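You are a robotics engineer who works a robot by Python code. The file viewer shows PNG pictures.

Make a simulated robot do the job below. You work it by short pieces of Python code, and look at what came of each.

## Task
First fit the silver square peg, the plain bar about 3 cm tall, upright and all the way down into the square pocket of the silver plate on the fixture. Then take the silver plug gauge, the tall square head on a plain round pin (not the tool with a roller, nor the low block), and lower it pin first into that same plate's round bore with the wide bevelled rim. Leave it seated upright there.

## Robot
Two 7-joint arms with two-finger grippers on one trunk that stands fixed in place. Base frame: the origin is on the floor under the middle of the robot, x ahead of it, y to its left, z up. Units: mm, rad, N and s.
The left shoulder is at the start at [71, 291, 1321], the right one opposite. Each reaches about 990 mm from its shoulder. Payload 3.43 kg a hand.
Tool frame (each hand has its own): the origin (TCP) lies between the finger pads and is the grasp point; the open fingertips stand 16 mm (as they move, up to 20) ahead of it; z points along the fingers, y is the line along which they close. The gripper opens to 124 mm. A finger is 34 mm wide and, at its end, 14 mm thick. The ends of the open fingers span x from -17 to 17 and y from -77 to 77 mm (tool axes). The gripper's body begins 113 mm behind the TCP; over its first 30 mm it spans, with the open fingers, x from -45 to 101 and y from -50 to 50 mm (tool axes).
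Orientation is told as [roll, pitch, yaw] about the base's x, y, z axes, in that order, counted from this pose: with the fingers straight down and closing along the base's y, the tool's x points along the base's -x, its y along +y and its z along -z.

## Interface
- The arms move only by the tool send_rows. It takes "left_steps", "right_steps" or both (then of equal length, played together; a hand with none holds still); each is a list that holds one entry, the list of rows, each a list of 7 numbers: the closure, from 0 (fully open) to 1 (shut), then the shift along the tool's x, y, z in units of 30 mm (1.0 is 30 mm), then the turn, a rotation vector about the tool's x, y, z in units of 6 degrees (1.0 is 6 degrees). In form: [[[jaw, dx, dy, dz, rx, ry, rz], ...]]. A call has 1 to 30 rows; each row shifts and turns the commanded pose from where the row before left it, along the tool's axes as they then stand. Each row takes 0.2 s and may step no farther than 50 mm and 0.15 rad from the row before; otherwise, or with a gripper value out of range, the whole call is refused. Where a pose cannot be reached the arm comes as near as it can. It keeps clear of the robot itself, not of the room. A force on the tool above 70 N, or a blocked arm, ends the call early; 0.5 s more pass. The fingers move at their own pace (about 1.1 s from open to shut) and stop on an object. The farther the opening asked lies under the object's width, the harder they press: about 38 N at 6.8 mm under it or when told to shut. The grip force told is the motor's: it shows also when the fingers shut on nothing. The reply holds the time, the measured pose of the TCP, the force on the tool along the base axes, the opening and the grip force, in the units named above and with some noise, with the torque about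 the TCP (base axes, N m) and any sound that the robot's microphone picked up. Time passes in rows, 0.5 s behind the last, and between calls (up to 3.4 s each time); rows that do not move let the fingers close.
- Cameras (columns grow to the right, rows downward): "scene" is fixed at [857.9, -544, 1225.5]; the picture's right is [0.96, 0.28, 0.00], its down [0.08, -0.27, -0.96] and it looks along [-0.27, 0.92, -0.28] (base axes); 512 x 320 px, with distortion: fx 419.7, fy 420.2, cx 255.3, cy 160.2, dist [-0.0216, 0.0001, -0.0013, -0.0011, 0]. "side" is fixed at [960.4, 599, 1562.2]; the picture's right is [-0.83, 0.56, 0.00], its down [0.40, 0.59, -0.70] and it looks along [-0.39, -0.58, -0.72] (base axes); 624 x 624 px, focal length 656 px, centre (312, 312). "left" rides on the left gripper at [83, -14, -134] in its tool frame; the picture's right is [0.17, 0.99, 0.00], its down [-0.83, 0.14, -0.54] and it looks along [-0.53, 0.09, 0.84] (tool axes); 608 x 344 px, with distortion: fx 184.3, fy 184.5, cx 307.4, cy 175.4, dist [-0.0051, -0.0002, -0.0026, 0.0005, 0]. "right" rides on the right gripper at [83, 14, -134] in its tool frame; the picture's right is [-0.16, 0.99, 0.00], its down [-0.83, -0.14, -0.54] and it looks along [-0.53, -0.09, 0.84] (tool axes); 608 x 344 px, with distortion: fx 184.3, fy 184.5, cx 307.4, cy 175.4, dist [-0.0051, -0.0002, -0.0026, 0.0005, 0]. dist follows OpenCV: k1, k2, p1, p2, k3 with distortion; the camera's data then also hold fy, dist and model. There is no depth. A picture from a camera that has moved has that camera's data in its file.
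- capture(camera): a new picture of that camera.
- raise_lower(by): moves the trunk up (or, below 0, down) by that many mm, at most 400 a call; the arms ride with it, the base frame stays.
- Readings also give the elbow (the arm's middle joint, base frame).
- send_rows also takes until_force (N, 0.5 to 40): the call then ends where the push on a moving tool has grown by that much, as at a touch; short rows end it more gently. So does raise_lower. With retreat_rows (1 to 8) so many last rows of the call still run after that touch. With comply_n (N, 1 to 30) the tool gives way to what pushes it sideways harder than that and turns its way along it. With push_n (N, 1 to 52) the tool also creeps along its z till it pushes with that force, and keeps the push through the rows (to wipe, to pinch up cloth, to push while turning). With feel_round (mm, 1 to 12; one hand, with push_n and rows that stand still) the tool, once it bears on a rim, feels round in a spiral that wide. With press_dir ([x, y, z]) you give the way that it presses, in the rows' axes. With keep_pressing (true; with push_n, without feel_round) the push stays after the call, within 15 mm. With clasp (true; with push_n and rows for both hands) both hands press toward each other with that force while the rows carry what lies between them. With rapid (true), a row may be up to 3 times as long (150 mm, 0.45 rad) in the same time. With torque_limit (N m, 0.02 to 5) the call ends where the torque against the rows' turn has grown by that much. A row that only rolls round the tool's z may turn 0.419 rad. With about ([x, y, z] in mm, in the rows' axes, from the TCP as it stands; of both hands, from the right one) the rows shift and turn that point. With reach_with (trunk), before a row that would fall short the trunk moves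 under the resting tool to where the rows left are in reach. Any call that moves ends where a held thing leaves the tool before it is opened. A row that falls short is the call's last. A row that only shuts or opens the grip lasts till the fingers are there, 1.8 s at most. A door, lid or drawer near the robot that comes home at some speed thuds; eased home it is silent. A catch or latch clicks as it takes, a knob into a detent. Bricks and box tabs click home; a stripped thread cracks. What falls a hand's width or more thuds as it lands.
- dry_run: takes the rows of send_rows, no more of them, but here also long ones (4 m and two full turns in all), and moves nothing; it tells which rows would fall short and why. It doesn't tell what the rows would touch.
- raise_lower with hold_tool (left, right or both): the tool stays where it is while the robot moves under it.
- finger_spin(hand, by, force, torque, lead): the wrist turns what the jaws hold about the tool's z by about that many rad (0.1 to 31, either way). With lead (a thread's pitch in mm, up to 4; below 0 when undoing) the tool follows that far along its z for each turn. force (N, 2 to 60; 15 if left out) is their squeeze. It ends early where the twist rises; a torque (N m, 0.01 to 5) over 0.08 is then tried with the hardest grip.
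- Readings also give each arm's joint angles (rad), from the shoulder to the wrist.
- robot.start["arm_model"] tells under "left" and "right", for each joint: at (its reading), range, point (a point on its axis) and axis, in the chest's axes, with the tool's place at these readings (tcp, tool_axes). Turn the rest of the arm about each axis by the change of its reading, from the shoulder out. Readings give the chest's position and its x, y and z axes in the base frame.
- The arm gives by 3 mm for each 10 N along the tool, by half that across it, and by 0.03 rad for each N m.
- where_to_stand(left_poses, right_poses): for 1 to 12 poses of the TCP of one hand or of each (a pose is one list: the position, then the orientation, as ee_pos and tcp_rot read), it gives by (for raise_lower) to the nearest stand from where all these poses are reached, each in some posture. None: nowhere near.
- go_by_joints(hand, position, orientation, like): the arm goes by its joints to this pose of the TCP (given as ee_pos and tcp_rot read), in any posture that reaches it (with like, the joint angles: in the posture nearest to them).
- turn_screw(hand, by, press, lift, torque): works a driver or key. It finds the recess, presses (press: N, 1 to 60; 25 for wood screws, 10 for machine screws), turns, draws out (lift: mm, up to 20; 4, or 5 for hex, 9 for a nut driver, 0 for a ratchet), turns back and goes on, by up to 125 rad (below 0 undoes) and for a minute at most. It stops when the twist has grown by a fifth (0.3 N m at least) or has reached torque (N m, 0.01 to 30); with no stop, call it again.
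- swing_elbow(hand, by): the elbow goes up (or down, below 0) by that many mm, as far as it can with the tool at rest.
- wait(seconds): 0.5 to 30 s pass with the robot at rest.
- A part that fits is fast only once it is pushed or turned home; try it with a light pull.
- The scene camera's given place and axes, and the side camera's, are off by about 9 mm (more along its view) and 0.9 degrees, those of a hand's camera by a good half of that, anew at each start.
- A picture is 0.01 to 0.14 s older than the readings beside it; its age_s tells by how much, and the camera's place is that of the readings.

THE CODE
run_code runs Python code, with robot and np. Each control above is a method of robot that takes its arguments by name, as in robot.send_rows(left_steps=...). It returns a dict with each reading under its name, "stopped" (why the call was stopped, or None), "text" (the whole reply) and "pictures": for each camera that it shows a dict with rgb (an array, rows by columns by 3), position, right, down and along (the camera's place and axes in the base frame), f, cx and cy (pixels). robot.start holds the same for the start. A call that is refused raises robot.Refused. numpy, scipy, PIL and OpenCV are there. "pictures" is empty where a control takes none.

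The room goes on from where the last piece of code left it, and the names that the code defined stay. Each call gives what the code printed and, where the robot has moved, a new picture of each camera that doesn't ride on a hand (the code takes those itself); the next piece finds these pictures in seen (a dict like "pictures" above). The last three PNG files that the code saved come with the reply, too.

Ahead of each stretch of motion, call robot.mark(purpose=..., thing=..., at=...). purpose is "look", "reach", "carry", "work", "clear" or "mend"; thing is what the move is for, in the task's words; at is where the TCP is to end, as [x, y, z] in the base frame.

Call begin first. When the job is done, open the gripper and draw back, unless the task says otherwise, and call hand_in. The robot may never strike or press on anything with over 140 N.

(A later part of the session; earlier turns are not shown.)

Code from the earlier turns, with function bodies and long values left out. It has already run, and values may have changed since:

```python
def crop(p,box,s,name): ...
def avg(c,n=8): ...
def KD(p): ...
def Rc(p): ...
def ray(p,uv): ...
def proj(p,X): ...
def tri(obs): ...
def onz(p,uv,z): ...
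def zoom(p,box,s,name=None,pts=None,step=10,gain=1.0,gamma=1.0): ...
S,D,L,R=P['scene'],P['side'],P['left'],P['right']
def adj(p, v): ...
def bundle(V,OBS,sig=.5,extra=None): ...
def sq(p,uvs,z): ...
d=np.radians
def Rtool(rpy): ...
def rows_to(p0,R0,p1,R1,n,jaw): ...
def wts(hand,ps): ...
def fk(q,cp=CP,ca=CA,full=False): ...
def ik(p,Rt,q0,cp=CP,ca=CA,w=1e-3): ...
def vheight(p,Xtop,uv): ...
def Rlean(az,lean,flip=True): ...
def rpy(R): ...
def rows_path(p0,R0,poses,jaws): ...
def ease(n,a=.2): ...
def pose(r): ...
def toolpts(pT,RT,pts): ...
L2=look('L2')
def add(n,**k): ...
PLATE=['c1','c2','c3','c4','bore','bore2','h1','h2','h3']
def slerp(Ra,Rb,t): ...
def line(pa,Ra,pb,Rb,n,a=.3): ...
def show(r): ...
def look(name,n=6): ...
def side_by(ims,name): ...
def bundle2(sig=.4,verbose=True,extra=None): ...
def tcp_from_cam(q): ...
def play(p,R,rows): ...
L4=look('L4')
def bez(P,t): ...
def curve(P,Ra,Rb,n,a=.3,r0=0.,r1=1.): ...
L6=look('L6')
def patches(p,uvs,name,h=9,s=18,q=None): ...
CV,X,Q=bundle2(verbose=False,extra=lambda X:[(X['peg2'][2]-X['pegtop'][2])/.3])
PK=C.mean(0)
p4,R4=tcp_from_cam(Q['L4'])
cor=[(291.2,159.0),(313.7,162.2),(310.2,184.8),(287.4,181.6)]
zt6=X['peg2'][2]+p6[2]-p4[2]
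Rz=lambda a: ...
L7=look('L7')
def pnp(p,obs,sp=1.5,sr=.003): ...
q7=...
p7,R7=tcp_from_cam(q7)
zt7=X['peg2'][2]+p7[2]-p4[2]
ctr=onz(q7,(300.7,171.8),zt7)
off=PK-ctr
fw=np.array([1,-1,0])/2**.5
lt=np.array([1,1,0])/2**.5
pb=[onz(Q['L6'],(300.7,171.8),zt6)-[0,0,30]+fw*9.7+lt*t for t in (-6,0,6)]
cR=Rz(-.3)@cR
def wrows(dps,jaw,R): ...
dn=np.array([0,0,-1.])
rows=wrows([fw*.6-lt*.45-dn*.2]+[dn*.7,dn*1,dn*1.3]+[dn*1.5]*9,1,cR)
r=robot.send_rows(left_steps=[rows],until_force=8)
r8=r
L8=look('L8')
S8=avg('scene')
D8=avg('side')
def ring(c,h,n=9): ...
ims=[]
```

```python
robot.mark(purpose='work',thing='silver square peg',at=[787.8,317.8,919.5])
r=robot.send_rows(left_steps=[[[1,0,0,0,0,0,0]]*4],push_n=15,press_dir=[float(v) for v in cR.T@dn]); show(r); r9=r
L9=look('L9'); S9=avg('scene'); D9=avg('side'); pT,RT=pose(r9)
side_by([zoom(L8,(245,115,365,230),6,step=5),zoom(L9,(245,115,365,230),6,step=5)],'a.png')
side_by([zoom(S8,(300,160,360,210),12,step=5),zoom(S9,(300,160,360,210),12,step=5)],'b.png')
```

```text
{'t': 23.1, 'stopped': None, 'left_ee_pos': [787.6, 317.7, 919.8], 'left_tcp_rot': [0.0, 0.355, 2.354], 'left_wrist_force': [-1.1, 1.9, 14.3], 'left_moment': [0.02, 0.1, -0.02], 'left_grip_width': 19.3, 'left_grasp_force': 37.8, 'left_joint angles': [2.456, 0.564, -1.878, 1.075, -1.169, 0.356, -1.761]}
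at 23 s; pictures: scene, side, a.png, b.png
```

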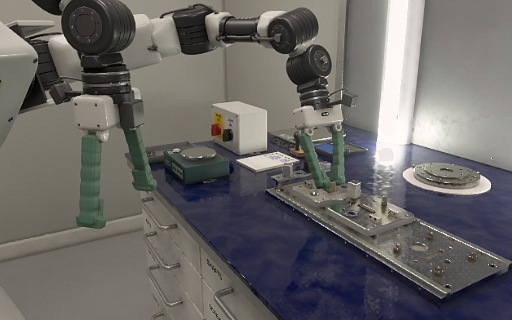

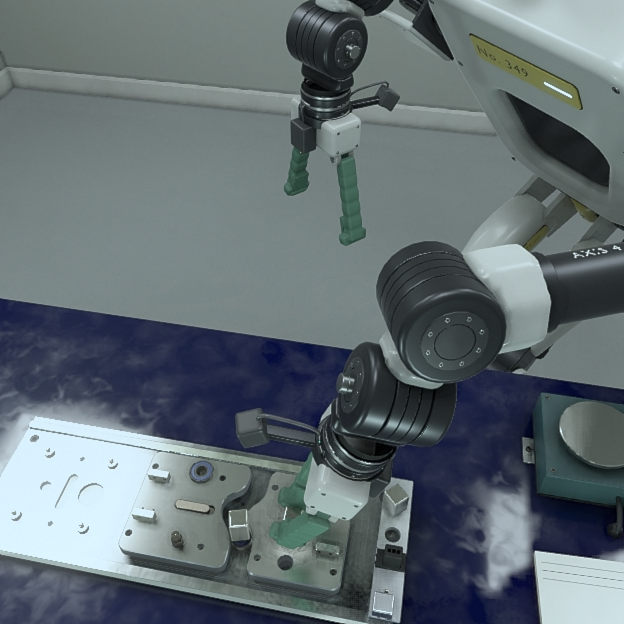

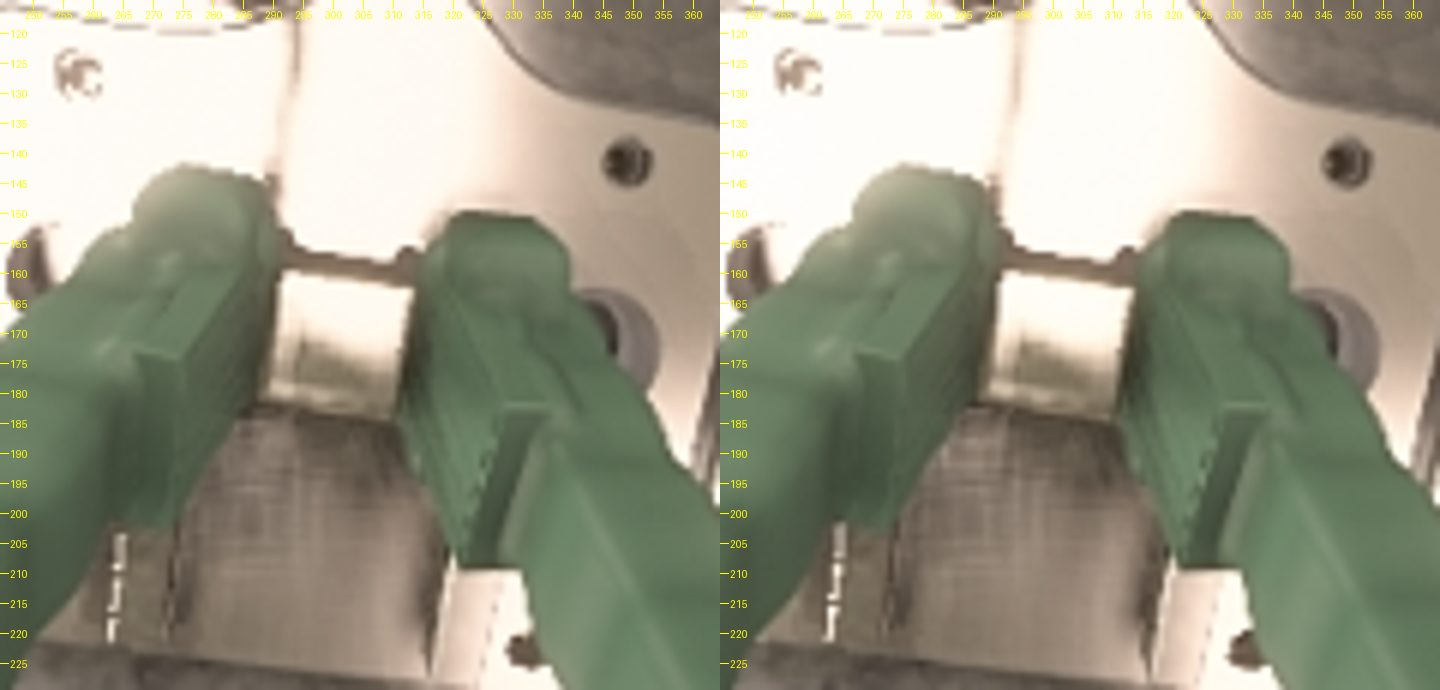

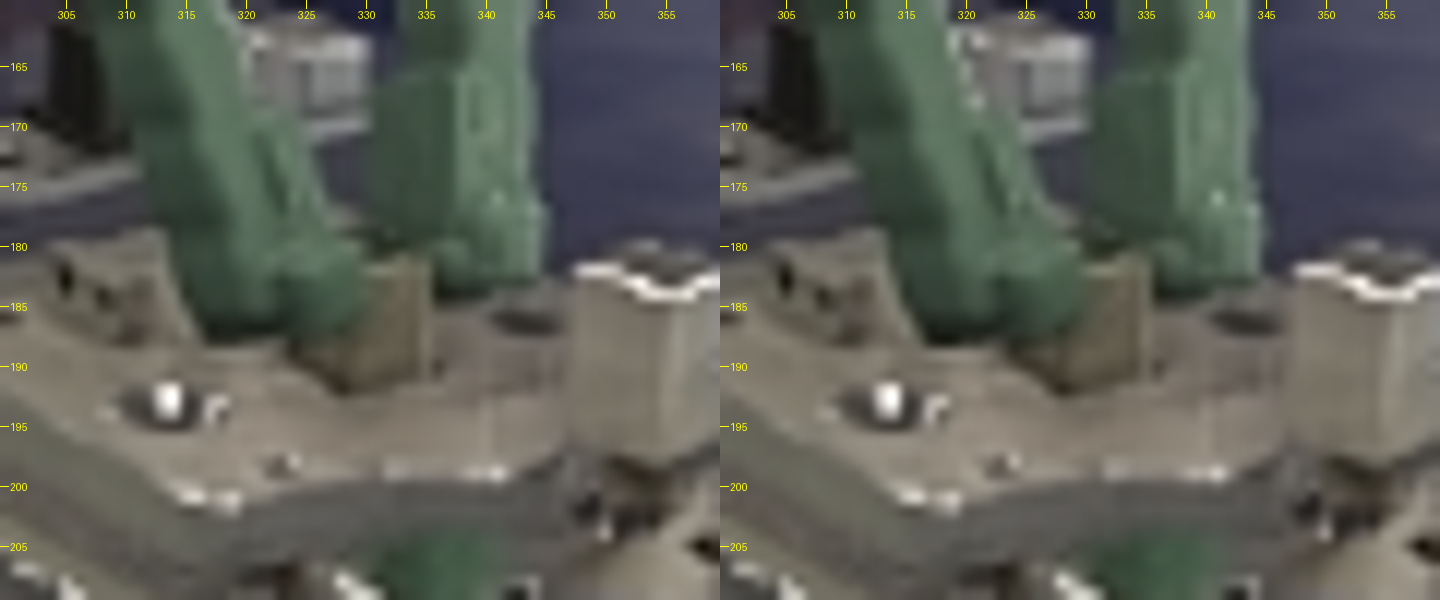

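```python
cp=np.array(r9['chest position']); ca=np.array(r9['chest axes']).T; qn=np.array(r9['left_joint angles'])
B=X['bore']
for h in (8,10,12):
    print(h,[np.round([(onz(Q['D'],uv,891.6+h)-B)@fw,(onz(Q['D'],uv,891.6+h)-B)@lt],1).tolist() for uv in [(324,505),(345,509.3)]])
blk=[B+fw*a+lt*b+[0,0,z] for a in (-26,-49) for b in (16,23) for z in (0,11)]
side_by([zoom(D,(312,490,355,520),14,step=5,gain=1.7,gamma=1.7,pts=proj(Q['D'],blk)),zoom(S,(296,172,320,194),22,step=5,pts=proj(Q['S'],blk))],'a.png')
zoom(S,(270,158,305,195),24,'b.png',step=5,gain=1.6,pts=proj(Q['S'],[X['gtop']-[0,0,z] for z in (0,27.4,37.4,47.4,55.6)]))
for lean in (0,10):
  for nm_,p,azs in [('gauge',[689,364,928],(-90,0)),('gauge up',[689,364,975],(-90,0)),('bore',[761,287.6,920],(-110,70)),('bore up',[761,287.6,960],(-110,70))]:
    for a in azs:
        q,e=ik(np.array(p),Rlean(a,lean),qn,cp,ca); print(lean,nm_,a,q,round(e,1))
```

```text
8 [[-29.2, 16.0], [-52.7, 16.7]]
10 [[-29.4, 17.0], [-52.8, 17.7]]
12 [[-29.5, 18.0], [-52.9, 18.7]]
0 gauge -90 [ 2.72  0.48 -2.32  1.3  -1.22  0.57 -2.4 ] 0.0
0 gauge 0 [ 2.72  0.48 -2.32  1.3  -1.22  0.57 -0.83] 0.0
0 gauge up -90 [ 2.79  0.45 -2.35  1.26 -1.28  0.65 -2.45] 0.0
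0 gauge up 0 [ 2.79  0.45 -2.34  1.26 -1.28  0.65 -0.88] 0.0
0 bore -110 [ 2.57  0.15 -2.42  0.83 -1.22  0.79 -2.84] 0.0
0 bore 70 [ 2.56  0.15 -2.38  0.8  -1.27  0.77  0.26] 0.0
0 bore up -110 [ 2.63  0.11 -2.5   0.8  -1.24  0.91 -2.86] 0.0
0 bore up 70 [ 2.61  0.11 -2.45  0.74 -1.31  0.88  0.21] 0.0
10 gauge -90 [ 2.67  0.59 -2.22  1.26 -1.22  0.63 -2.48] 0.0
10 gauge 0 [ 2.7   0.65 -2.15  1.52 -1.22  0.28 -0.73] 0.0
10 gauge up -90 [ 2.77  0.55 -2.29  1.23 -1.24  0.73 -2.5 ] 0.0
10 gauge up 0 [ 2.79  0.63 -2.16  1.49 -1.27  0.36 -0.75] 0.0
10 bore -110 [ 2.55  0.17 -2.52  0.75 -1.11  1.04 -2.84] 0.0
10 bore 70 [ 2.59  0.12 -2.37  0.91 -1.28  0.6   0.37] 0.0
10 bore up -110 [ 2.58  0.12 -2.57  0.64 -1.23  1.14 -2.97] 0.8
10 bore up 70 [ 2.64  0.09 -2.42  0.87 -1.32  0.68  0.32] 0.0
at 23 s; pictures: a.png, b.png
```

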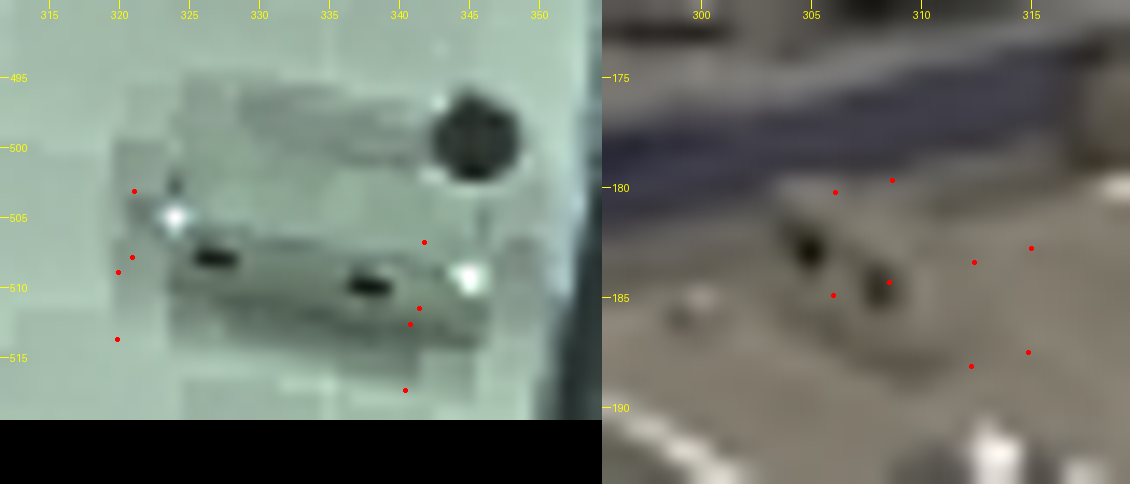

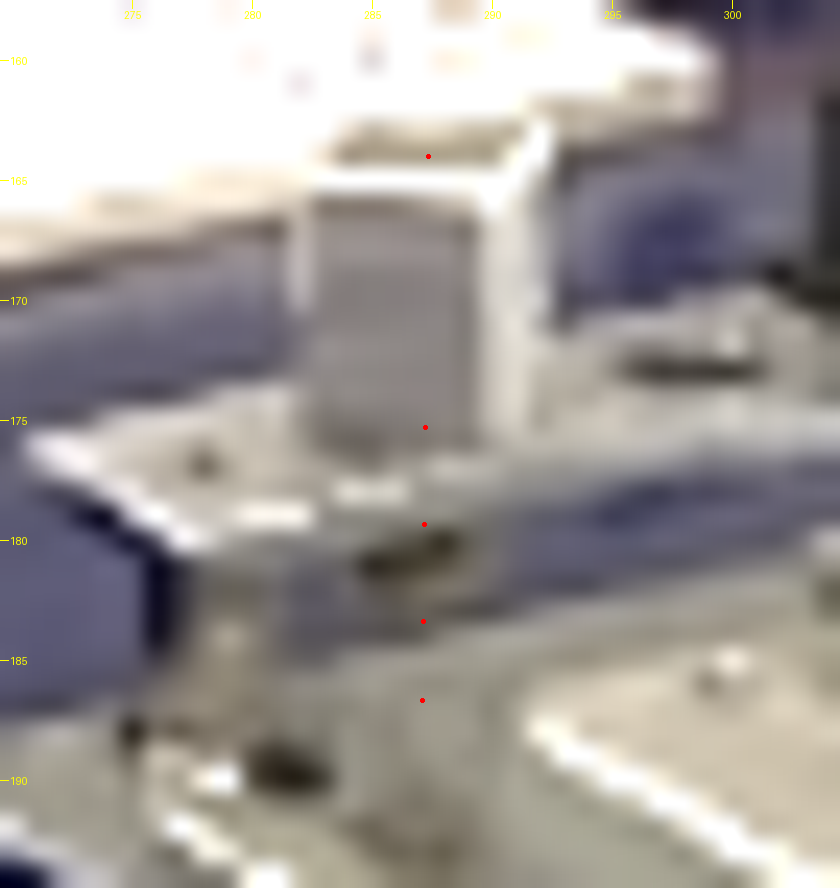

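```python
def boxd(P,c,half,yaw):
    L_=(P-c)@Rz(yaw); return np.linalg.norm(np.maximum(np.abs(L_)-half,0),axis=1)
OB={'peg':(np.r_[PK[:2],897],[10,10,15.3],45),'blk1':(B+fw*-41+lt*13.7+[0,0,5.5],[4,12,6],45),'blk2':(X['bore2']+fw*-41-lt*13.7+[0,0,5.5],[4,12,6],45),
'gauge':(X['gtop']-[0,0,13.7],[10,10,13.7],-.6),'conn':(np.array([734,411,913]),[12,12,14],45),'roller':(np.r_[X['roltop'][:2],908],[10,10,16],33),'plate':(np.r_[PK[:2],884],[58,58,7.6],45),'rack':(np.array([711,388,897]),[70,16,3],45)}
def fingers(p,R,w):
    pts=[[x,s*(w/2+y+max(0,14-z)*.12),z] for s in(-1,1) for x in np.linspace(-17,17,7) for y in (0,7,14) for z in (19,13,7)]
    pts+=[[x,s*(w/2+y+(14-z)*.12),z] for s in(-1,1) for x in np.linspace(-12,12,5) for y in (0,8,16) for z in (0,-10,-20)]
    return np.array(pts)@R.T+p
def clear(ps,ws):
    out={}
    for (a,Ra),(b,Rb),w in zip(ps,ps[1:],ws):
        for t in np.linspace(0,1,5):
            F=fingers(a+(b-a)*t,slerp(Ra,Rb,t),w)
            for k,(c,h,y) in OB.items(): out[k]=min(out.get(k,99),round(boxd(F,c,np.array(h),y).min(),1))
    return out
cp_=np.array([787.8,317.8,920.]); tgt=np.array([689.0,364.0,928.]); Rg=Rlean(-.6,0)
ps=curve([cp_,cp_+[0,0,72],tgt+[0,0,75],tgt],cR,Rg,14,r0=.12,r1=.8)
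print(np.array([p for p,_ in ps])); print(clear([(cp_,cR)]+ps,[37]*3+[41]*11))
rows=rows_path(cp_,cR,ps,[.70]*3+[.67]*11); print(np.linalg.norm(np.array(rows)[:,4:],axis=1).max()*d(6))
Rb=Rlean(70,0); pb=np.r_[B[:2],947]
ps2=curve([tgt,tgt+[0,0,62],pb+[-10,10,35],pb],Rg,Rb,14,r0=.2,r1=1.)+[(pb-[0,0,27],Rb)]
print(robot.dry_run(left_steps=[rows+rows_path(tgt,Rg,ps2,[1]*15)])['text'])
print(clear([(pb,Rb),(pb-[0,0,27],Rb)],[32]))
```

```text
[[787.68 317.85 924.25]
 [786.79 318.27 932.21]
 [783.78 319.68 943.5 ]
 [776.69 323.   956.88]
 [766.34 327.83 967.75]
 [753.76 333.72 975.21]
 [739.88 340.21 978.96]
 [725.6  346.89 978.67]
 [711.99 353.25 973.92]
 [700.58 358.59 964.51]
 [692.99 362.13 951.49]
 [689.96 363.55 940.21]
 [689.11 363.95 932.25]
 [689.   364.   928.  ]]
{'peg': np.float64(7.2), 'blk1': np.float64(13.6), 'blk2': np.float64(13.9), 'gauge': np.float64(9.4), 'conn': np.float64(15.5), 'roller': np.float64(23.8), 'plate': np.float64(4.7), 'rack': np.float64(9.0)}
0.16913993611395192
every row is in reach
{'peg': np.float64(6.9), 'blk1': np.float64(4.1), 'blk2': np.float64(56.2), 'gauge': np.float64(54.4), 'conn': np.float64(80.0), 'roller': np.float64(31.4), 'plate': np.float64(9.4), 'rack': np.float64(56.0)}
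at 23 s; pictures: scene, side
```

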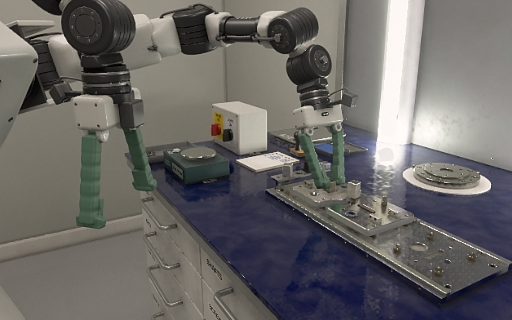

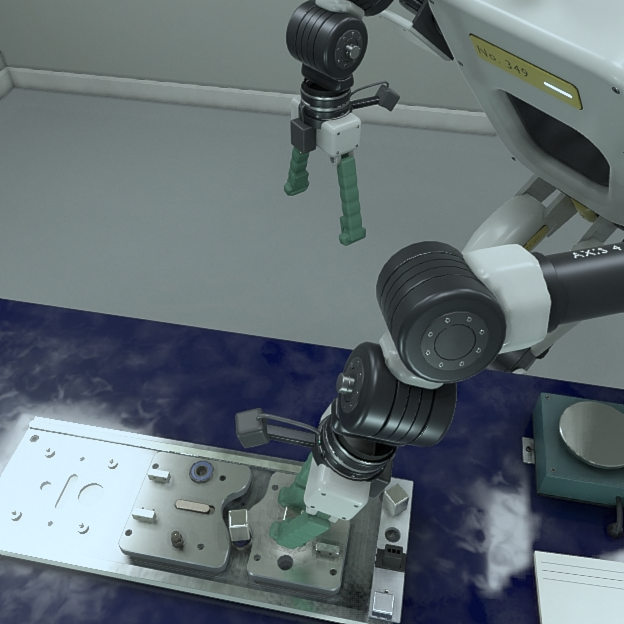

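```python
robot.mark(purpose='clear',thing='silver square peg',at=[787.8,317.8,920])
r=robot.send_rows(left_steps=[[[.70,0,0,0,0,0,0]]]); show(r); r10=r
L10=look('L10'); 
cp_=(np.array(r['left_ee_pos'])+tcp_from_cam(adj(L10,CV['left']))[0]+fk(np.array(r['left_joint angles']),np.array(r['chest position']),np.array(r['chest axes']).T)[0])/3; print(cp_)
if r['left_grip_width']>33 and r['stopped'] is None:
    ps=curve([cp_,cp_+[0,0,72],tgt+[0,0,75],tgt],cR,Rg,15,r0=.1,r1=.87)
    rows=rows_path(cp_,cR,ps,[.70]*3+[.67]*12); print(np.linalg.norm(np.array(rows)[:,4:],axis=1).max()*d(6),clear([(cp_,cR)]+ps,[37]*3+[41]*12))
    robot.mark(purpose='reach',thing='silver plug gauge',at=tgt.tolist())
    r=robot.send_rows(left_steps=[rows]); show(r); r11=r; cp_,cR=tgt,Rg
    L11=look('L11'); S11=avg('scene'); D11=avg('side'); pT,RT=pose(r11)
    zoom(L11,(150,20,470,344),4,'a.png',pts=proj(adj(L11,CV['left']),list(X.values())))
    side_by([zoom(L10,(260,135,340,210),9,step=5),zoom(L11,(260,135,340,210),9,step=5)],'b.png')
    side_by([zoom(S11,(265,140,365,210),9),zoom(D11,(265,470,425,580),5)],'c.png')
```

```text
{'t': 24.5, 'stopped': None, 'left_ee_pos': [787.7, 318.1, 919.9], 'left_tcp_rot': [0.004, 0.354, 2.356], 'left_wrist_force': [-0.2, 0.3, 0.2], 'left_moment': [-0.02, -0.01, -0.01], 'left_grip_width': 37.0, 'left_grasp_force': 0.3, 'left_joint angles': [2.457, 0.565, -1.876, 1.077, -1.173, 0.36, -1.761]}
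[787.95 318.34 919.19]
0.1399775239124784 {'peg': np.float64(7.6), 'blk1': np.float64(13.1), 'blk2': np.float64(13.4), 'gauge': np.float64(9.4), 'conn': np.float64(15.5), 'roller': np.float64(24.2), 'plate': np.float64(3.9), 'rack': np.float64(9.0)}
{'t': 27.8, 'stopped': None, 'left_ee_pos': [689.7, 362.6, 921.6], 'left_tcp_rot': [0.002, -0.003, 3.129], 'left_wrist_force': [-0.1, 0.2, 1.2], 'left_moment': [0.05, 0.04, 0.04], 'left_grip_width': 40.8, 'left_grasp_force': 0.0, 'left_joint angles': [2.639, 0.522, -2.161, 1.26, -1.351, 0.473, -0.906]}
at 28 s; pictures: scene, side, a.png, b.png, c.png
```

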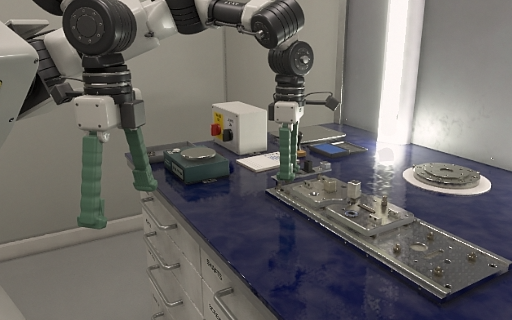

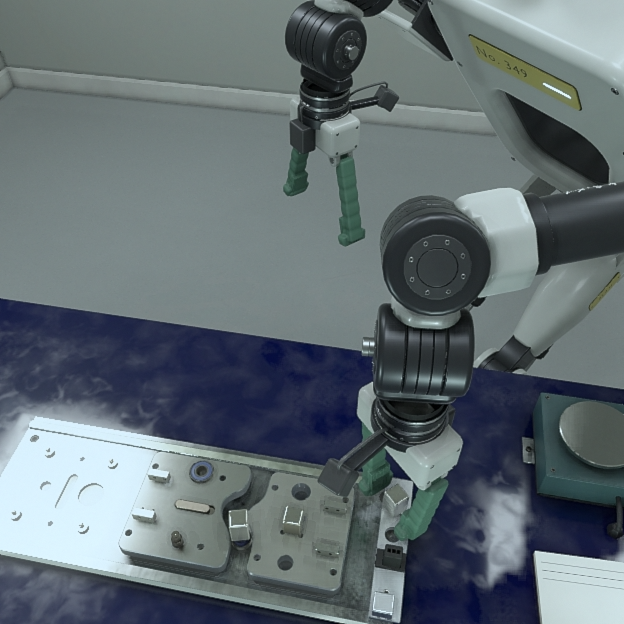

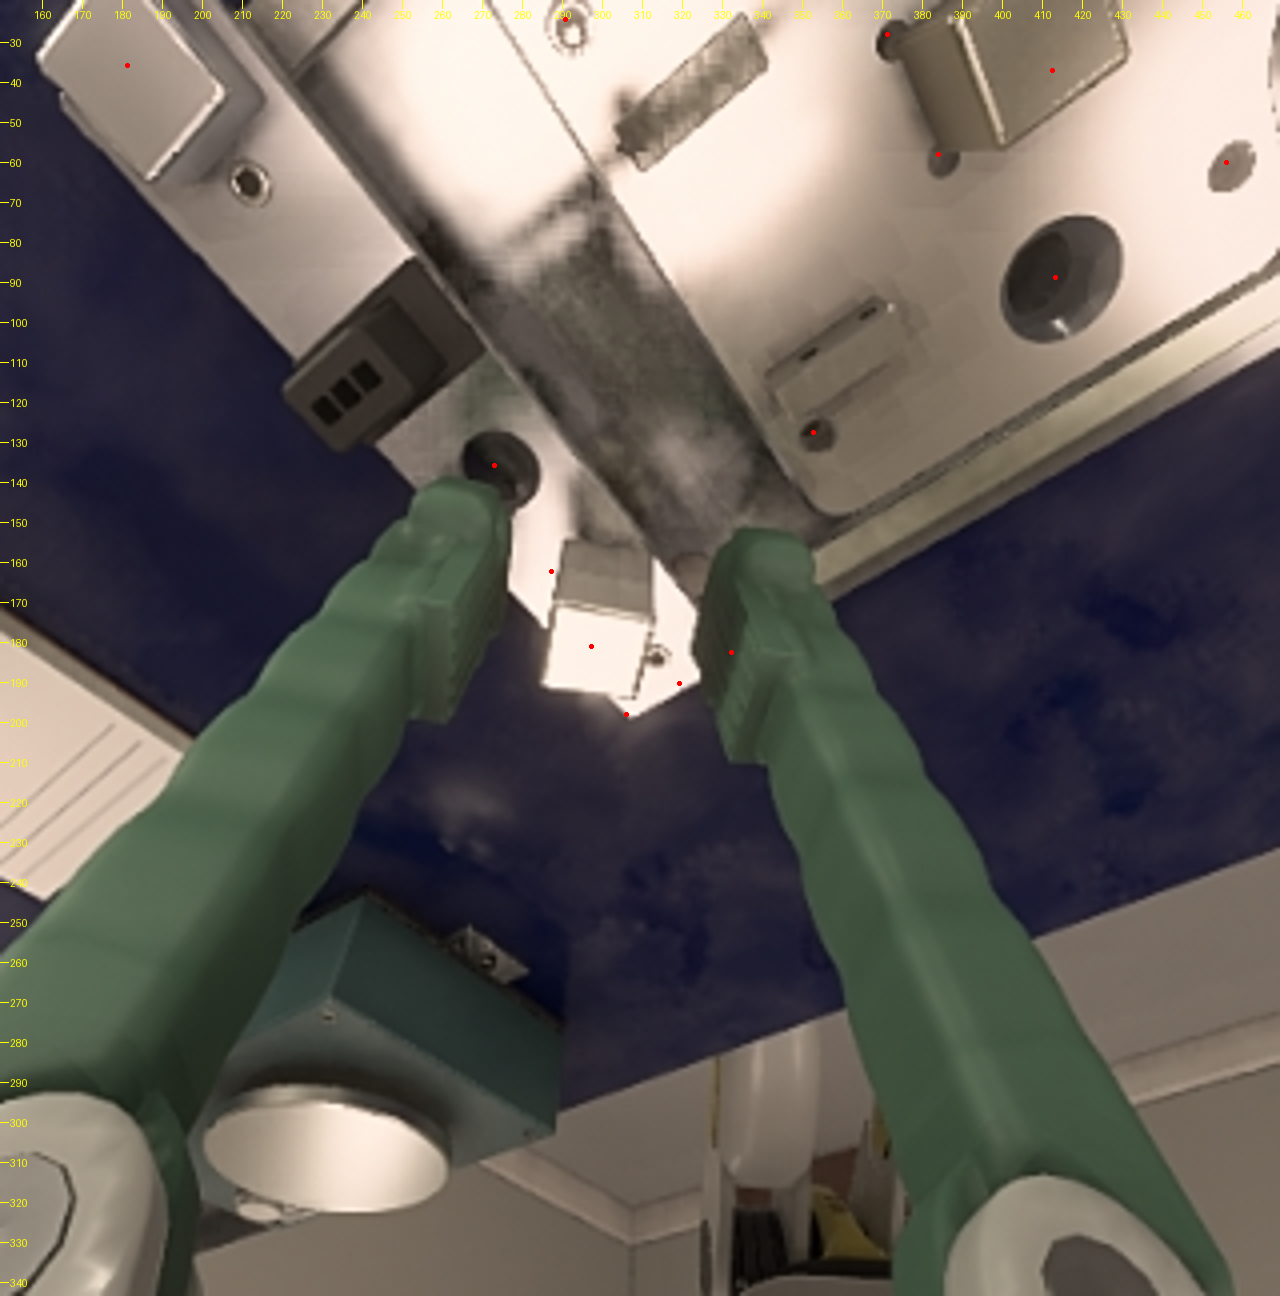

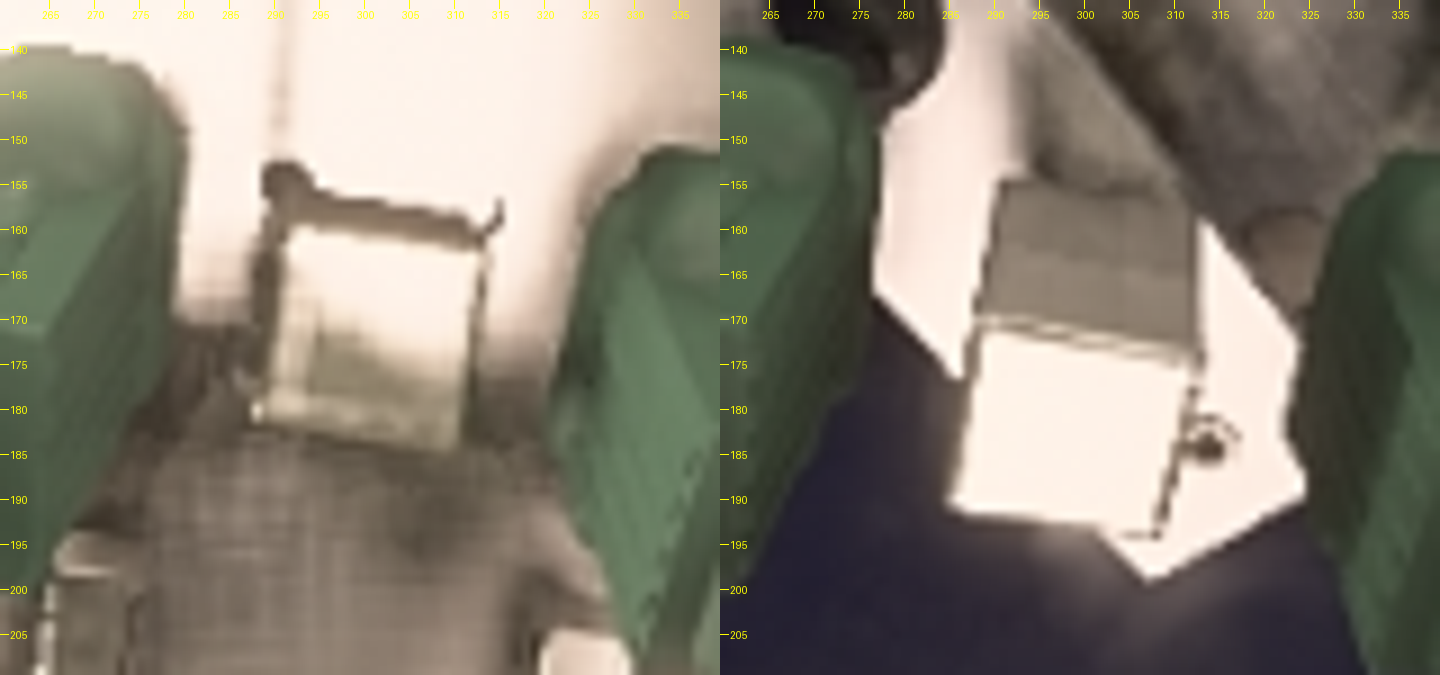

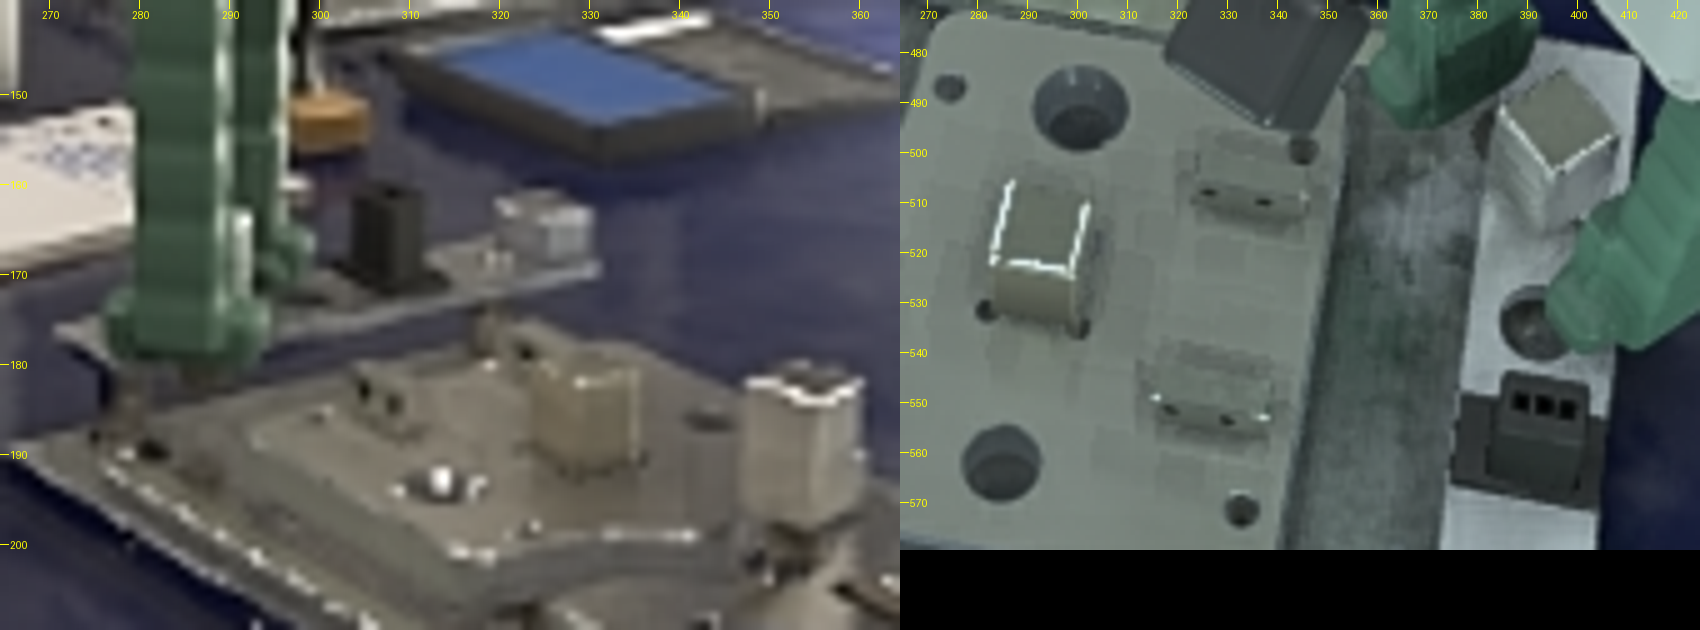

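```python
for k in (r9,r10,r11): print(k['chest position'],k['chest axes'][0],k['left_ee_pos'],fk(np.array(k['left_joint angles']),np.array(k['chest position']),np.array(k['chest axes']).T)[0],k['right_ee_pos'])
q11=adj(L11,CV['left']); print(tcp_from_cam(q11)[0])
nm=['h1','h2','h3','c2','c3','rackc','rackhole','lowtop']
uv=proj(q11,[X[n] for n in nm]); print(dict(zip(nm,np.round(uv,1).tolist())))
patches(L11,list(uv),'a.png',h=11,s=15)
zoom(L11,(360,0,470,115),10,'b.png',step=5)
```

```text
[85.0, -0.4, 1156.3] [0.8112, 0.0001, -0.5847] [787.6, 317.7, 919.8] [787.98 318.05 919.39] [510.2, -30.3, 987.8]
[86.3, 0.5, 1156.4] [0.8104, 0.0, -0.5859] [787.7, 318.1, 919.9] [787.44 318.06 919.24] [511.4, -30.0, 987.4]
[86.1, 0.3, 1156.1] [0.8103, 0.0001, -0.586] [689.7, 362.6, 921.6] [689.13 364.11 920.56] [511.2, -30.2, 987.5]
[690.36 362.04 921.36]
{'h1': [456.2, 60.2], 'h2': [353.0, 127.7], 'h3': [290.9, 24.3], 'c2': [384.0, 58.2], 'c3': [371.5, 28.2], 'rackc': [306.2, 198.2], 'rackhole': [273.2, 135.9], 'lowtop': [181.3, 35.8]}
at 28 s; pictures: a.png, b.png
```

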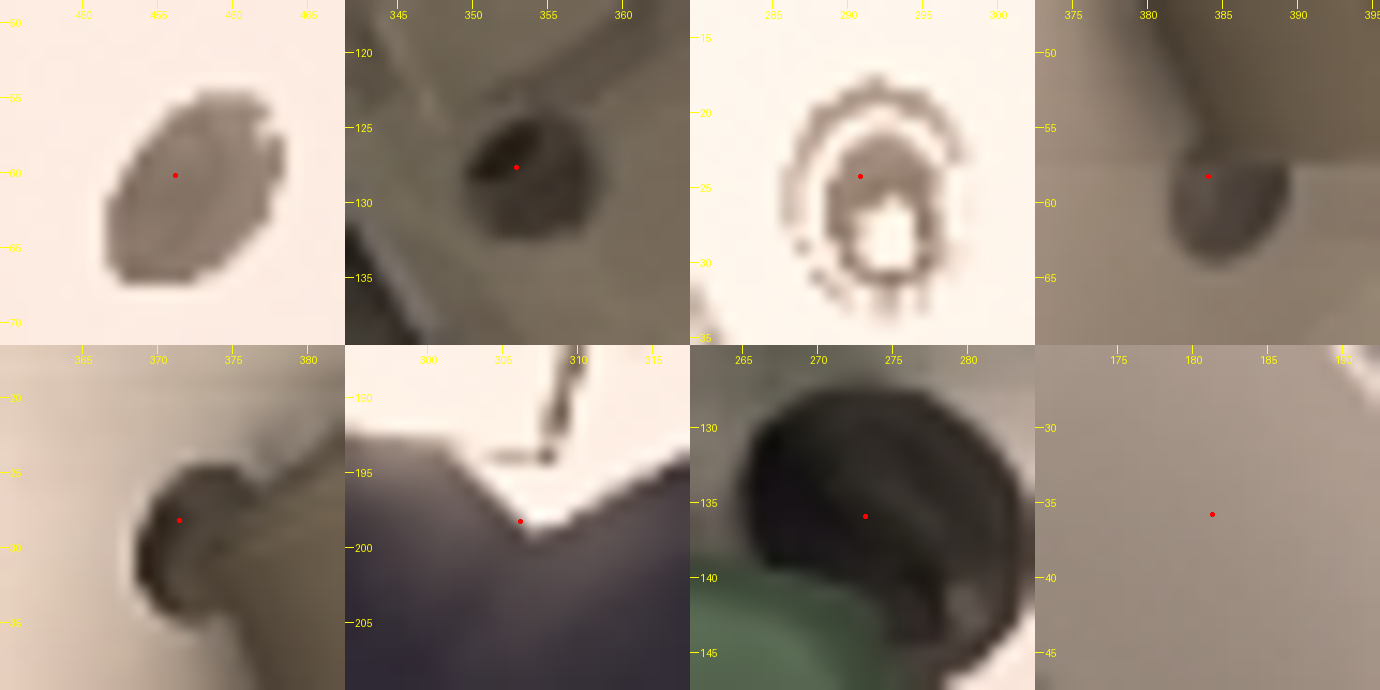

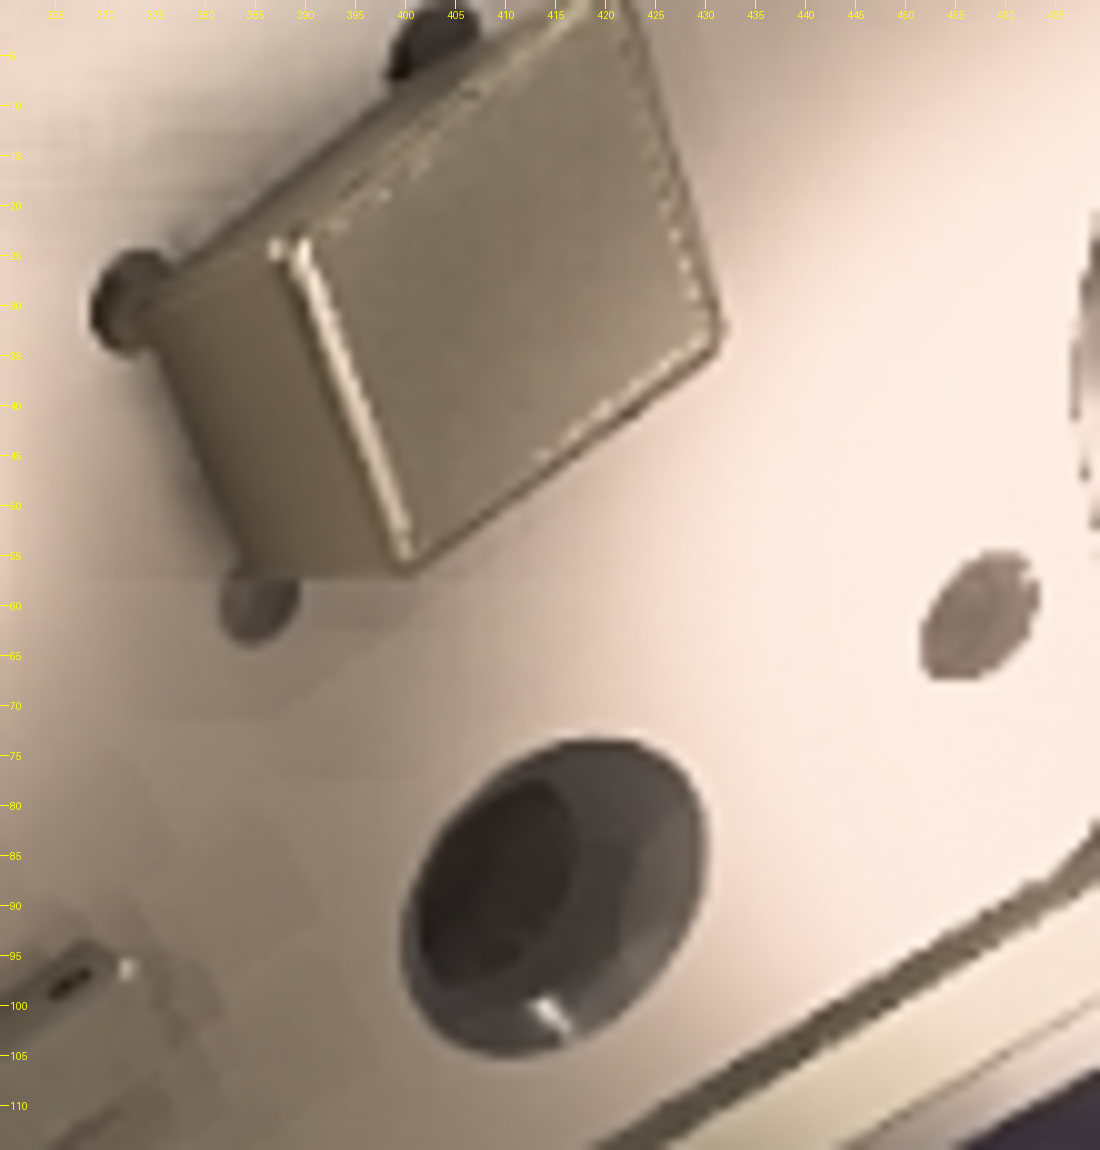

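```python
X0=dict(X)
for n in PLATE: X[n]=X0[n]+fw*.5
q11=pnp(L11,dict(h1=(457.4,61.2),h2=(353.9,128.5),h3=(292.2,25.3),c2=(385.3,59),c3=(373,29.8),rackc=(307,199.6),rackhole=(274.6,137.2),bore=(414.7,89.6)))
p11,R11=tcp_from_cam(q11); print(p11,np.round(rpy(R11),4))
gc=[(287.7,169.3),(313,173.2),(308.8,194.7),(284.3,191.7)]
sq(q11,gc,X['gtop'][2]); G=np.mean([onz(q11,u,X['gtop'][2]) for u in gc],0)
pc=[(388,22.5),(432,33.5),(400,57.3)]
for z in (911,912.3,914): 
    A_=np.array([onz(q11,u,z) for u in pc]); print(z,(A_[0]+A_[1])/2-(PK+fw*.5),np.linalg.norm(A_[0]-A_[2]),np.linalg.norm(A_[1]-A_[2]))
print('gauge',G,X['gtop'],'delta',G-p11)
```

```text
pnp [-0.73 -0.73 -0.19] [0.09 0.   0.08] [[0.0, -0.1], [0.3, 0.0], [0.2, 0.3], [0.1, 0.3], [-0.1, -0.4], [-0.0, -0.3], [-0.5, 0.0], [-0.1, 0.1]]
[691.15 362.9  920.99] [ 0.   -0.    3.13]
[688.8 363.8 927.2] [18.7 20.2 19.4 20.7] [88.8  0.5  0.3 88.4]
911 [ 1.04 -1.28 19.4 ] 19.56891235855851 18.969395963218577
912.3 [ 0.81 -0.74 20.7 ] 19.37521617875693 18.781633891219187
914 [ 0.51 -0.03 22.4 ] 19.121921174401095 18.536098873989143
gauge [688.84 363.8  927.15] [689.2  363.92 927.15] delta [-2.31  0.9   6.16]
at 28 s; pictures: none, as the robot has not moved
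```

```python
dp=np.array([-1.2,.8,7.3])
rows=wrows([dp*.5,dp*.5],.76,cR)+[[1,0,0,0,0,0,0]]
robot.mark(purpose='reach',thing='silver plug gauge',at=[688.7,363.8,928.5])
r=robot.send_rows(left_steps=[rows]); show(r); r12=r
L12=look('L12'); S12=avg('scene'); D12=avg('side'); pT,RT=pose(r12)
zoom(L12,(260,125,340,210),13,'a.png',step=5)
q=adj(L12,CV['left']); nm=['h1','h2','h3','c2','c3','rackhole','bore']
uv=proj(q,[X[n] for n in nm]); print(dict(zip(nm,np.round(uv,1).tolist())))
patches(L12,list(uv),'b.png',h=17,s=10)
side_by([zoom(S12,(265,140,320,200),12,step=5),zoom(D12,(345,465,425,555),8)],'c.png')
```

```text
{'t': 29.1, 'stopped': None, 'left_ee_pos': [688.5, 363.2, 927.5], 'left_tcp_rot': [0.002, -0.001, 3.129], 'left_wrist_force': [-0.1, -0.1, -0.6], 'left_moment': [0.04, 0.01, -0.01], 'left_grip_width': 19.9, 'left_grasp_force': 37.7, 'left_joint angles': [2.651, 0.525, -2.157, 1.269, -1.361, 0.475, -0.906]}
{'h1': [456.2, 57.2], 'h2': [355.5, 123.5], 'h3': [296.1, 22.2], 'c2': [386.2, 55.3], 'c3': [374.1, 26.1], 'rackhole': [277.4, 131.8], 'bore': [414.6, 85.3]}
at 29 s; pictures: scene, side, a.png, b.png, c.png
```

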